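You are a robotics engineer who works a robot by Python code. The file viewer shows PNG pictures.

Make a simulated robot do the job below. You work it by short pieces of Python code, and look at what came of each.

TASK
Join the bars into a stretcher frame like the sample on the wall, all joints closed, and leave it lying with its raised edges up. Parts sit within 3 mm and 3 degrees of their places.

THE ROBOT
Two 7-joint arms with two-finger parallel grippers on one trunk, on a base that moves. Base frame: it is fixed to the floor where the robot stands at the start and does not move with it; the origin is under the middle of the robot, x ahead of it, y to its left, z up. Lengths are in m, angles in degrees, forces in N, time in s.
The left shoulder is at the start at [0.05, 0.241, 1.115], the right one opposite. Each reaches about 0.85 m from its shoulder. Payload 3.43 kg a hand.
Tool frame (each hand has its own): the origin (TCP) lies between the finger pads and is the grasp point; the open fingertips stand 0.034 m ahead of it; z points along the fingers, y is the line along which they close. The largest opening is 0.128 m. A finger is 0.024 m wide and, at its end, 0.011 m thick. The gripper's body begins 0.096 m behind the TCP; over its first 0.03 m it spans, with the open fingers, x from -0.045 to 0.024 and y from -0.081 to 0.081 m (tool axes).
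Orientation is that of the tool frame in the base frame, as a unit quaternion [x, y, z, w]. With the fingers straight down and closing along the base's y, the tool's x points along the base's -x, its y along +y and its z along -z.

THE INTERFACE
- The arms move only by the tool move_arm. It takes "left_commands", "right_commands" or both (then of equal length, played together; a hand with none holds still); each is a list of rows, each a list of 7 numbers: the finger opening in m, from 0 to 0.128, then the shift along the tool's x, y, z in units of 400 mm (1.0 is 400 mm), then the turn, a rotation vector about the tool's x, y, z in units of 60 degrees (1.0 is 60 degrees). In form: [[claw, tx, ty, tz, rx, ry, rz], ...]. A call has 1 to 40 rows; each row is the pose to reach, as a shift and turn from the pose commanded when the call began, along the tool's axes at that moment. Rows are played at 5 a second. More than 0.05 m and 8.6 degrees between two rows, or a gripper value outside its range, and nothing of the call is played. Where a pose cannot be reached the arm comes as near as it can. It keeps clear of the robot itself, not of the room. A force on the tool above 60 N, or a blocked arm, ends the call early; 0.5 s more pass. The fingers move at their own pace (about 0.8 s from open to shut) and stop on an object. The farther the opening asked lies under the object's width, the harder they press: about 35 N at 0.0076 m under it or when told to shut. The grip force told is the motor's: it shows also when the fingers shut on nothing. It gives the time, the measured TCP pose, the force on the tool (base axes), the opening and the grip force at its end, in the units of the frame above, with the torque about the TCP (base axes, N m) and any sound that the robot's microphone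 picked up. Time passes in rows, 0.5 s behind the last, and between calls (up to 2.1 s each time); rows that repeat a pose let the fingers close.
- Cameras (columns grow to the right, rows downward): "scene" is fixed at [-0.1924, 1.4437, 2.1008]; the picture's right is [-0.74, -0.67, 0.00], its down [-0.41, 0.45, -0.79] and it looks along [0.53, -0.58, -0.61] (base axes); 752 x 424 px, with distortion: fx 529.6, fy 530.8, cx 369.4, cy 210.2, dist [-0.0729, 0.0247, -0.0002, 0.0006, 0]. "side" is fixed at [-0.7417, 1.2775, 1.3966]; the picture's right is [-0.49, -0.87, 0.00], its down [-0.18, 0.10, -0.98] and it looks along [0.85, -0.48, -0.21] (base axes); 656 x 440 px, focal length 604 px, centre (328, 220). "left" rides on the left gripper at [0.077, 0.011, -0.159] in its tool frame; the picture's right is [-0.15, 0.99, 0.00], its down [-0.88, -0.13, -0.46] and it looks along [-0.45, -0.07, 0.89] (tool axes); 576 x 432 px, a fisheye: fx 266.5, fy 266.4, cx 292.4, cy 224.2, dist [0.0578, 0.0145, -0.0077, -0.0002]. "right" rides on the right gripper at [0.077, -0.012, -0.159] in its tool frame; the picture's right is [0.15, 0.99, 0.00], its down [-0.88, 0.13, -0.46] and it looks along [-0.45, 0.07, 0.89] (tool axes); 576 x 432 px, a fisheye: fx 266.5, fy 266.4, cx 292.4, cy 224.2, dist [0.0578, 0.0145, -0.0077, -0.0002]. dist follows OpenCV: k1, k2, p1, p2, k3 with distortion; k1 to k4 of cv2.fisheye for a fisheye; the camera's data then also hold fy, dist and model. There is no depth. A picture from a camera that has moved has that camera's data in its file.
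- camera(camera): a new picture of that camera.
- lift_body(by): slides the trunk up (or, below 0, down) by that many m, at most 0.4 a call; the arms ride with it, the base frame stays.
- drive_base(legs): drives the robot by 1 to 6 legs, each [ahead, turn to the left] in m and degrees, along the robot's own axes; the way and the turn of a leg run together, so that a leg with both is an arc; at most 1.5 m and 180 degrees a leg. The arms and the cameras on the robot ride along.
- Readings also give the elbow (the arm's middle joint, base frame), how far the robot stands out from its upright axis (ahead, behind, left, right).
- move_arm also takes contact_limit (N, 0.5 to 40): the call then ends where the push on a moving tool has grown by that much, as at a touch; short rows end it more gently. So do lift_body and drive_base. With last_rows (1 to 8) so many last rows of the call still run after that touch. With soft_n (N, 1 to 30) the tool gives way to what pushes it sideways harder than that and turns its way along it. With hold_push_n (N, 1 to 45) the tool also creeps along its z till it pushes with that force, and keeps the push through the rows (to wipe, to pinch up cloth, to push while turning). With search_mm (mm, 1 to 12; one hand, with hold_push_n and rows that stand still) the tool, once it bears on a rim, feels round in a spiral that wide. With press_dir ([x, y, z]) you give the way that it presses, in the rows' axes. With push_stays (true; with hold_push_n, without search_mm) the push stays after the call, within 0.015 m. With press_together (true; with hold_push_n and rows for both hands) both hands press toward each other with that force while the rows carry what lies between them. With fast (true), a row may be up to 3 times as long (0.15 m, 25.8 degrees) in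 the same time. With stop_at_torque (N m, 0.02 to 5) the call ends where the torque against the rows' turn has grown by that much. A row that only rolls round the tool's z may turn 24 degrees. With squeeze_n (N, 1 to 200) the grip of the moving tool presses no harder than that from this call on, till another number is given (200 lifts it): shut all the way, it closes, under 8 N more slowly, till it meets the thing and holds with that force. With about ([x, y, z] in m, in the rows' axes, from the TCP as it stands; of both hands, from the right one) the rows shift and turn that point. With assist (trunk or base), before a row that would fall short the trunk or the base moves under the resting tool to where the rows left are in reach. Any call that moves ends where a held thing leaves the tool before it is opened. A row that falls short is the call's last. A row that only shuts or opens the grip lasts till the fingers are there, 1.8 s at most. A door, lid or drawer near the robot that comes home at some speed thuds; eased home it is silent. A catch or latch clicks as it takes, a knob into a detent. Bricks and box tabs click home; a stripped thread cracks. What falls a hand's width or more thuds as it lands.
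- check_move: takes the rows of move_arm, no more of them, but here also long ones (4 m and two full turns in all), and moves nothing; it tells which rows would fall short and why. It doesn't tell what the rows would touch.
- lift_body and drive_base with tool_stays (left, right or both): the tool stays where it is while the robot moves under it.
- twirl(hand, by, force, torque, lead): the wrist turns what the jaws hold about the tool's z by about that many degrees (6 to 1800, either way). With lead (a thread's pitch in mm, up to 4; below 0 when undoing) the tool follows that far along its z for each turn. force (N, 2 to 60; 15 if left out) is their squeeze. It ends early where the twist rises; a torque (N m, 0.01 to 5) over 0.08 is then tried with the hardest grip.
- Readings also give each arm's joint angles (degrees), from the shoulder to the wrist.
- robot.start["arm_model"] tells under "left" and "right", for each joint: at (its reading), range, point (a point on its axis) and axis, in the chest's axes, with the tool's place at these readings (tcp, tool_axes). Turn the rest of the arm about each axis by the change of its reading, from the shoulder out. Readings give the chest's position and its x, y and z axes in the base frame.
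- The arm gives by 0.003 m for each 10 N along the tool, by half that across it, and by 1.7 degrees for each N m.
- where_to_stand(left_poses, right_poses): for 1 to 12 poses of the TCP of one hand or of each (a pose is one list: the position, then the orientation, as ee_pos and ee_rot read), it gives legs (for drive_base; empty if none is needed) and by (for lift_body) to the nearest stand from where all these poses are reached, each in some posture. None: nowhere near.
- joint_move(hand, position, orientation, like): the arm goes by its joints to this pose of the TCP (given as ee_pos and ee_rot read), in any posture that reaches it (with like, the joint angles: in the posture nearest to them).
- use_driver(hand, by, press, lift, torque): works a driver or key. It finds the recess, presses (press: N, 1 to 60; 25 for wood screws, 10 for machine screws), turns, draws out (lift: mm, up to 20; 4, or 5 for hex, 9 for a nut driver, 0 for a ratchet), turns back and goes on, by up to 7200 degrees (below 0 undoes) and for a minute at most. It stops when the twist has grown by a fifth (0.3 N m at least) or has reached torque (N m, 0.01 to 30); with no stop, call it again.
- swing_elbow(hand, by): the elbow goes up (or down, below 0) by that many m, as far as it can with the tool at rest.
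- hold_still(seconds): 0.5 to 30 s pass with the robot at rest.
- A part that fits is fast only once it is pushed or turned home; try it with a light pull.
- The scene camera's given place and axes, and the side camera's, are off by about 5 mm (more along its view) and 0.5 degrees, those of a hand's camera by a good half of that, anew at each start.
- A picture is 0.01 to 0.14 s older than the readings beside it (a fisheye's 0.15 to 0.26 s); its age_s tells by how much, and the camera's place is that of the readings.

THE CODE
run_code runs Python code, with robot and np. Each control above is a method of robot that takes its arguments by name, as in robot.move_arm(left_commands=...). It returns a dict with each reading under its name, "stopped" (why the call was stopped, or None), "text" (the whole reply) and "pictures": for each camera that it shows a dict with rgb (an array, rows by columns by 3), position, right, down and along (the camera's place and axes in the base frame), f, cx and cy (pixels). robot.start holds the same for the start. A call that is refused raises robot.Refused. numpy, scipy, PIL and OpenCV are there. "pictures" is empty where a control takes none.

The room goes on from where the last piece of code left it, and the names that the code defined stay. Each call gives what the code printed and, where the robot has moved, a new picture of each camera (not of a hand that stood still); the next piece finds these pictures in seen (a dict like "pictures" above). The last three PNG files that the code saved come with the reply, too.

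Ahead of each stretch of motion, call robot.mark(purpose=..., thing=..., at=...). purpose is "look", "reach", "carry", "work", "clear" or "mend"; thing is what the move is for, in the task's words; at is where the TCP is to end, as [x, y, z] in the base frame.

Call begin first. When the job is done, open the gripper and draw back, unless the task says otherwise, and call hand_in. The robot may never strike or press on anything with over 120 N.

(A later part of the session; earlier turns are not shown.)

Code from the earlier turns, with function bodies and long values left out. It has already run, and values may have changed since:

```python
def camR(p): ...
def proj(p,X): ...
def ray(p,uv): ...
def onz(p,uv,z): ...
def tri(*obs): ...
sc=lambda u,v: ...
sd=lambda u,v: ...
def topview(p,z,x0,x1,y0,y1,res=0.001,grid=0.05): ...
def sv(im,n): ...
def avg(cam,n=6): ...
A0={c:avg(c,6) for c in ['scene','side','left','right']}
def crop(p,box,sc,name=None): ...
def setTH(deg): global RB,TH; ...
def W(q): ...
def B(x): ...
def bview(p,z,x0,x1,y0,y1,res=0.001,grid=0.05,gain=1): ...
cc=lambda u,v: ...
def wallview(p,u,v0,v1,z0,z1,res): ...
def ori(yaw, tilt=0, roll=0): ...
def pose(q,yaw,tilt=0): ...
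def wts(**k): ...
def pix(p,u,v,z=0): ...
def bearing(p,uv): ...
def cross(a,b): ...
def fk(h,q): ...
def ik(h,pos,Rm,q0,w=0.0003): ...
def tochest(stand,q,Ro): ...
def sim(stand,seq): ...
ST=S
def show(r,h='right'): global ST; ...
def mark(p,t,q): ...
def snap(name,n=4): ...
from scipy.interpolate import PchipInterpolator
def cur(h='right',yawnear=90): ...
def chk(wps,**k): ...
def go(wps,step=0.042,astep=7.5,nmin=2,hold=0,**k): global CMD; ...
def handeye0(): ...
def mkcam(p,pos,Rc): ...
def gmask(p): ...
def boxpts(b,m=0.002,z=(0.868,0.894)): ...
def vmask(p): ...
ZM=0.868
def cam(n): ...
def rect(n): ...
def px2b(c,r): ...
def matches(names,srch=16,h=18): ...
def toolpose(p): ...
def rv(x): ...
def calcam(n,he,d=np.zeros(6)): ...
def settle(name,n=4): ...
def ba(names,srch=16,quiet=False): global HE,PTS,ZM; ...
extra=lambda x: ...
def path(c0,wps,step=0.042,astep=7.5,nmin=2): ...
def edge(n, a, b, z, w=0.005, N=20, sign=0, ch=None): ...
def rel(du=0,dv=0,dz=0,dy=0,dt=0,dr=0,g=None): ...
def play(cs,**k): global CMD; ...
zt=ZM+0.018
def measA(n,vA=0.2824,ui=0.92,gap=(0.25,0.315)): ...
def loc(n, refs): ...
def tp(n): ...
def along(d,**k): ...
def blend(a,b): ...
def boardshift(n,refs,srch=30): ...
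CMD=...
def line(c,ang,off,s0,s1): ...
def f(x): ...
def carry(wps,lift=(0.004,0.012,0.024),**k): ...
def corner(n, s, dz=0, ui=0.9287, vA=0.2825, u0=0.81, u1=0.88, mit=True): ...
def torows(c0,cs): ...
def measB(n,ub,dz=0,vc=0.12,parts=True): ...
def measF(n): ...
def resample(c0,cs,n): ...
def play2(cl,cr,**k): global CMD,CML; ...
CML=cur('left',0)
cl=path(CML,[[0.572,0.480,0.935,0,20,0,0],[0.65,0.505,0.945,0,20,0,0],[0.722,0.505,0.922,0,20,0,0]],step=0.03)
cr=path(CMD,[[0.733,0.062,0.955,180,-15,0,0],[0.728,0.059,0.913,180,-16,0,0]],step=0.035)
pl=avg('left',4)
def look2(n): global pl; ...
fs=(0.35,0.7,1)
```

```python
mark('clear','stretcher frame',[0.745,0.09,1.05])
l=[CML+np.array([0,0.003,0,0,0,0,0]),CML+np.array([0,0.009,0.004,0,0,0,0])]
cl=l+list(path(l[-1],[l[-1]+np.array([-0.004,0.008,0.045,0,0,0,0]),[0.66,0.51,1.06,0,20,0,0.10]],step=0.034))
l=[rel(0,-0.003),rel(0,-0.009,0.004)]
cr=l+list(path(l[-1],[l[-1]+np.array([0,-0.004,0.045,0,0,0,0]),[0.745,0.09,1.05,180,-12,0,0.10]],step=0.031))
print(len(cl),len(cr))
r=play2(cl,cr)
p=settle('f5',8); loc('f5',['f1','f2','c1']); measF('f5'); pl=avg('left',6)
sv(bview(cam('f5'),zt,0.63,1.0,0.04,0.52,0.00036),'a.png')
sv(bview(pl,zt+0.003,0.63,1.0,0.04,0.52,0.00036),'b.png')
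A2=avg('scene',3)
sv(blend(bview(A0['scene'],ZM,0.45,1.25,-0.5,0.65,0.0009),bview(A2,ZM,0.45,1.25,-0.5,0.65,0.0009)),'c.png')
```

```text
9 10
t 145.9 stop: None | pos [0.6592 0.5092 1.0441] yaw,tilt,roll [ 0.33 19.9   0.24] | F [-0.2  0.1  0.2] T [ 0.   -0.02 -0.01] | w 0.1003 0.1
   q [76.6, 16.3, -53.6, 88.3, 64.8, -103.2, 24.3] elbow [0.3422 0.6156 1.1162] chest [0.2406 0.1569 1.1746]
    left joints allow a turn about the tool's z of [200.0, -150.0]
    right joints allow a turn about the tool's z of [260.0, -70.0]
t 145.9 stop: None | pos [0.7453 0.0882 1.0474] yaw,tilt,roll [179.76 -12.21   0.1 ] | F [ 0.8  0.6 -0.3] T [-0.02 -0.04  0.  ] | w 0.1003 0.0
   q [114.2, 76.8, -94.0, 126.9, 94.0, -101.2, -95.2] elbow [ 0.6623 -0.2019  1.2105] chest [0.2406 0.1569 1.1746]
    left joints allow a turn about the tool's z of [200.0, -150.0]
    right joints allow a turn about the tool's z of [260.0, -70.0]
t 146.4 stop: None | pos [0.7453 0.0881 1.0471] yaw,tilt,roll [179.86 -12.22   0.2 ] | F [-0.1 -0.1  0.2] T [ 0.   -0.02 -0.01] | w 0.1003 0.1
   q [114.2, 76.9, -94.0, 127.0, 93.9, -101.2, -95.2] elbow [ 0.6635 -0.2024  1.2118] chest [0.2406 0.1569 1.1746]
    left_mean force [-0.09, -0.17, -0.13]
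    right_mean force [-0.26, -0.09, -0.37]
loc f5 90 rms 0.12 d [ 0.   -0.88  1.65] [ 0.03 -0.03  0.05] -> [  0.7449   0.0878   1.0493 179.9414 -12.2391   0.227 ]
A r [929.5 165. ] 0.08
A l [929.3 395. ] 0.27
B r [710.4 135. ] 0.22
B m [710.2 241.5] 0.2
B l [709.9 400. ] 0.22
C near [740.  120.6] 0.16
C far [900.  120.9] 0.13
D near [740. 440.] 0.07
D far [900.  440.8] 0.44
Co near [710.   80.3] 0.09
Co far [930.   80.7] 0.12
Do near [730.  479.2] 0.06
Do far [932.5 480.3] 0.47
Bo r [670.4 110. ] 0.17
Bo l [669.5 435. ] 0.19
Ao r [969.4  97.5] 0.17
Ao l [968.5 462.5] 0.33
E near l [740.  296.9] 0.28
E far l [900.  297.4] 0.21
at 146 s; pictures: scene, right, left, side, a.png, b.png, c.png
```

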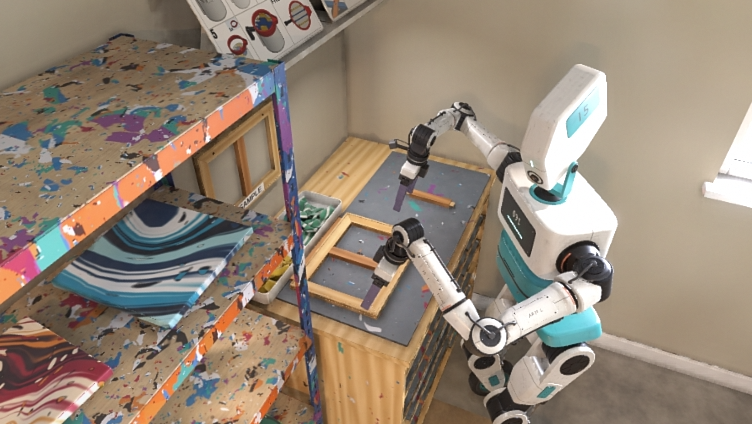

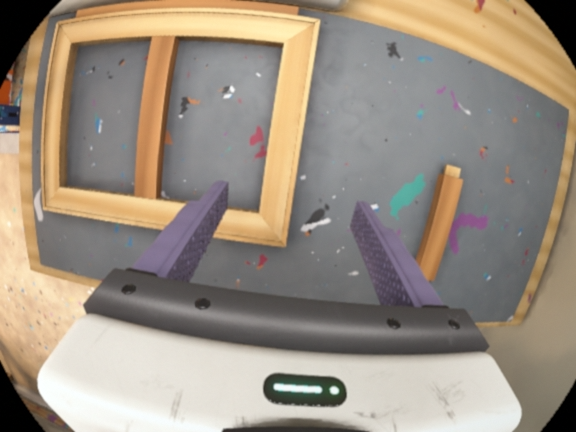

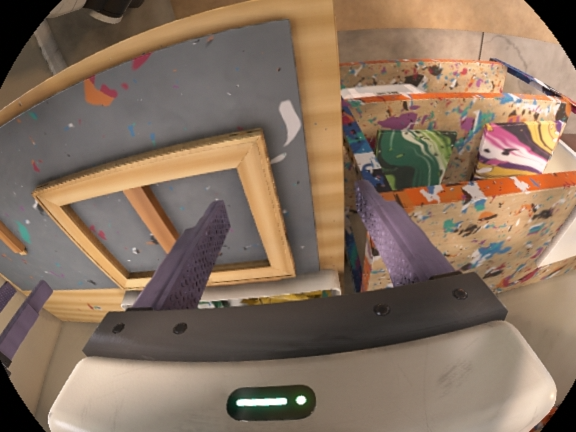

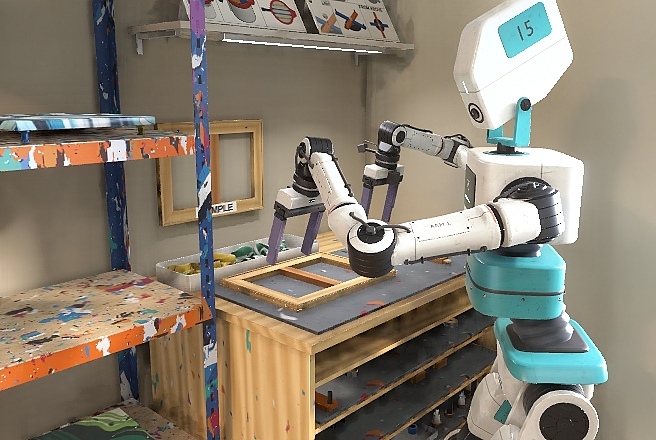

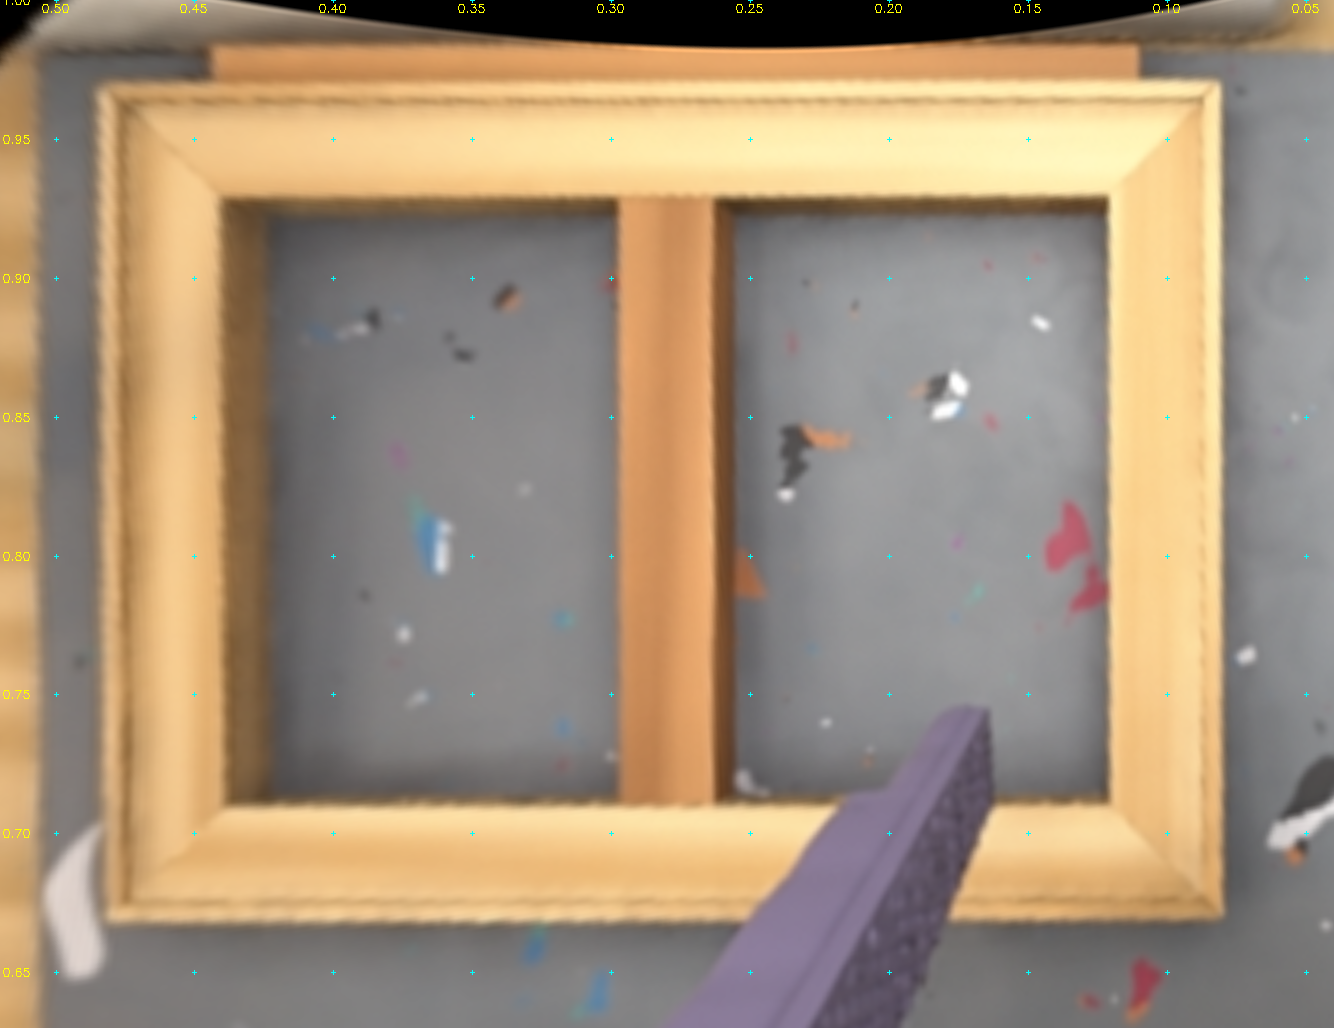

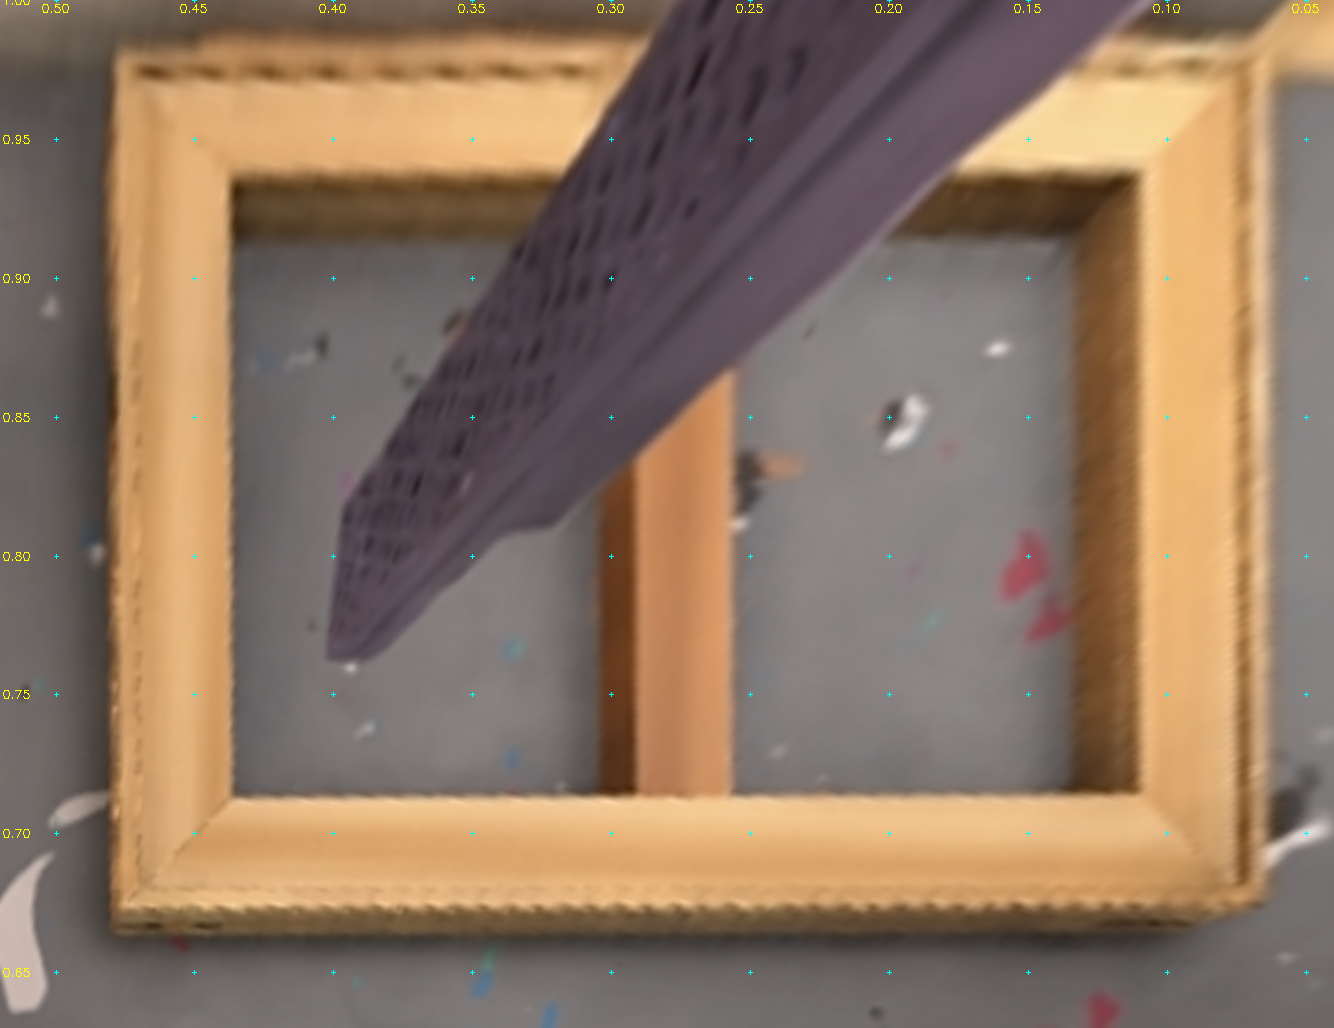

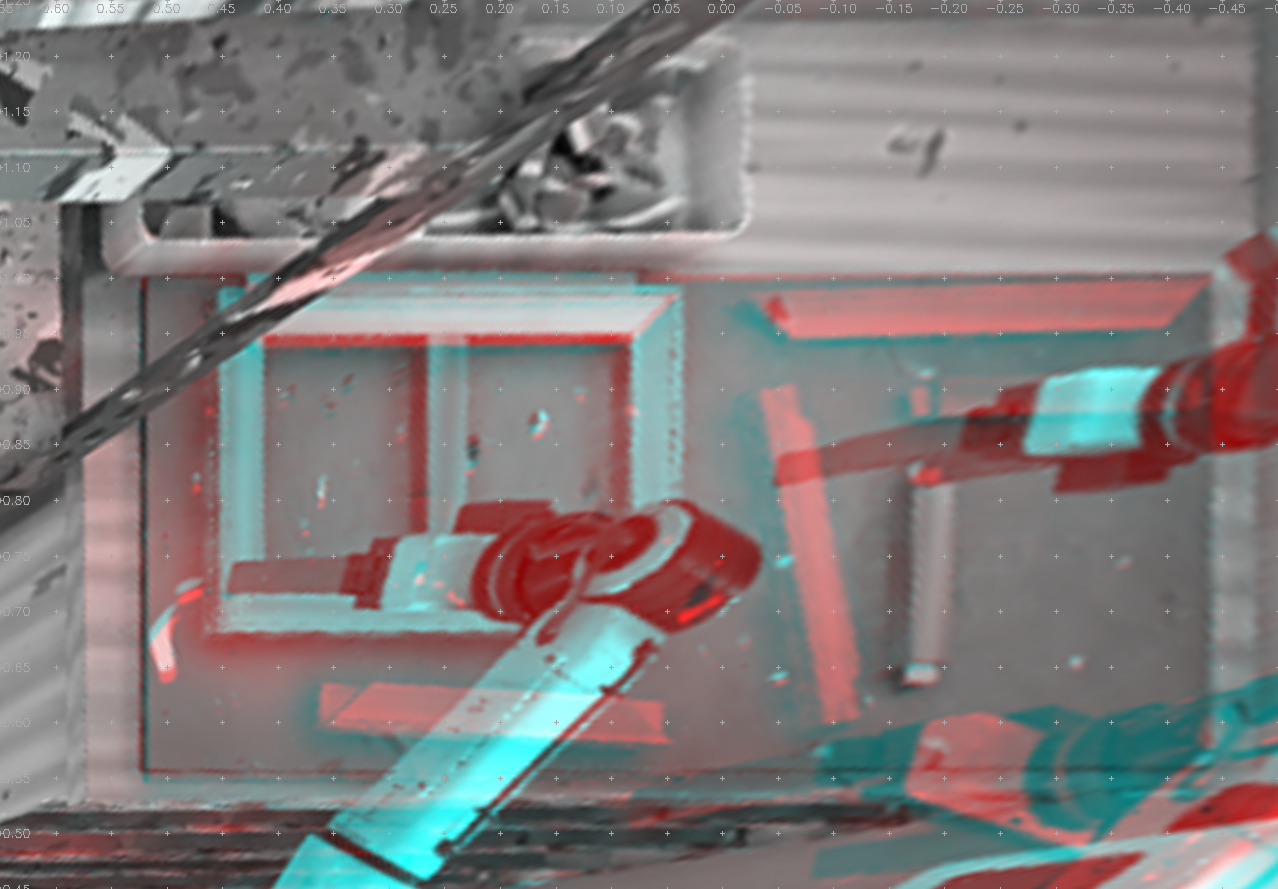

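Request:
hand_in()

```text
Handed in.
```

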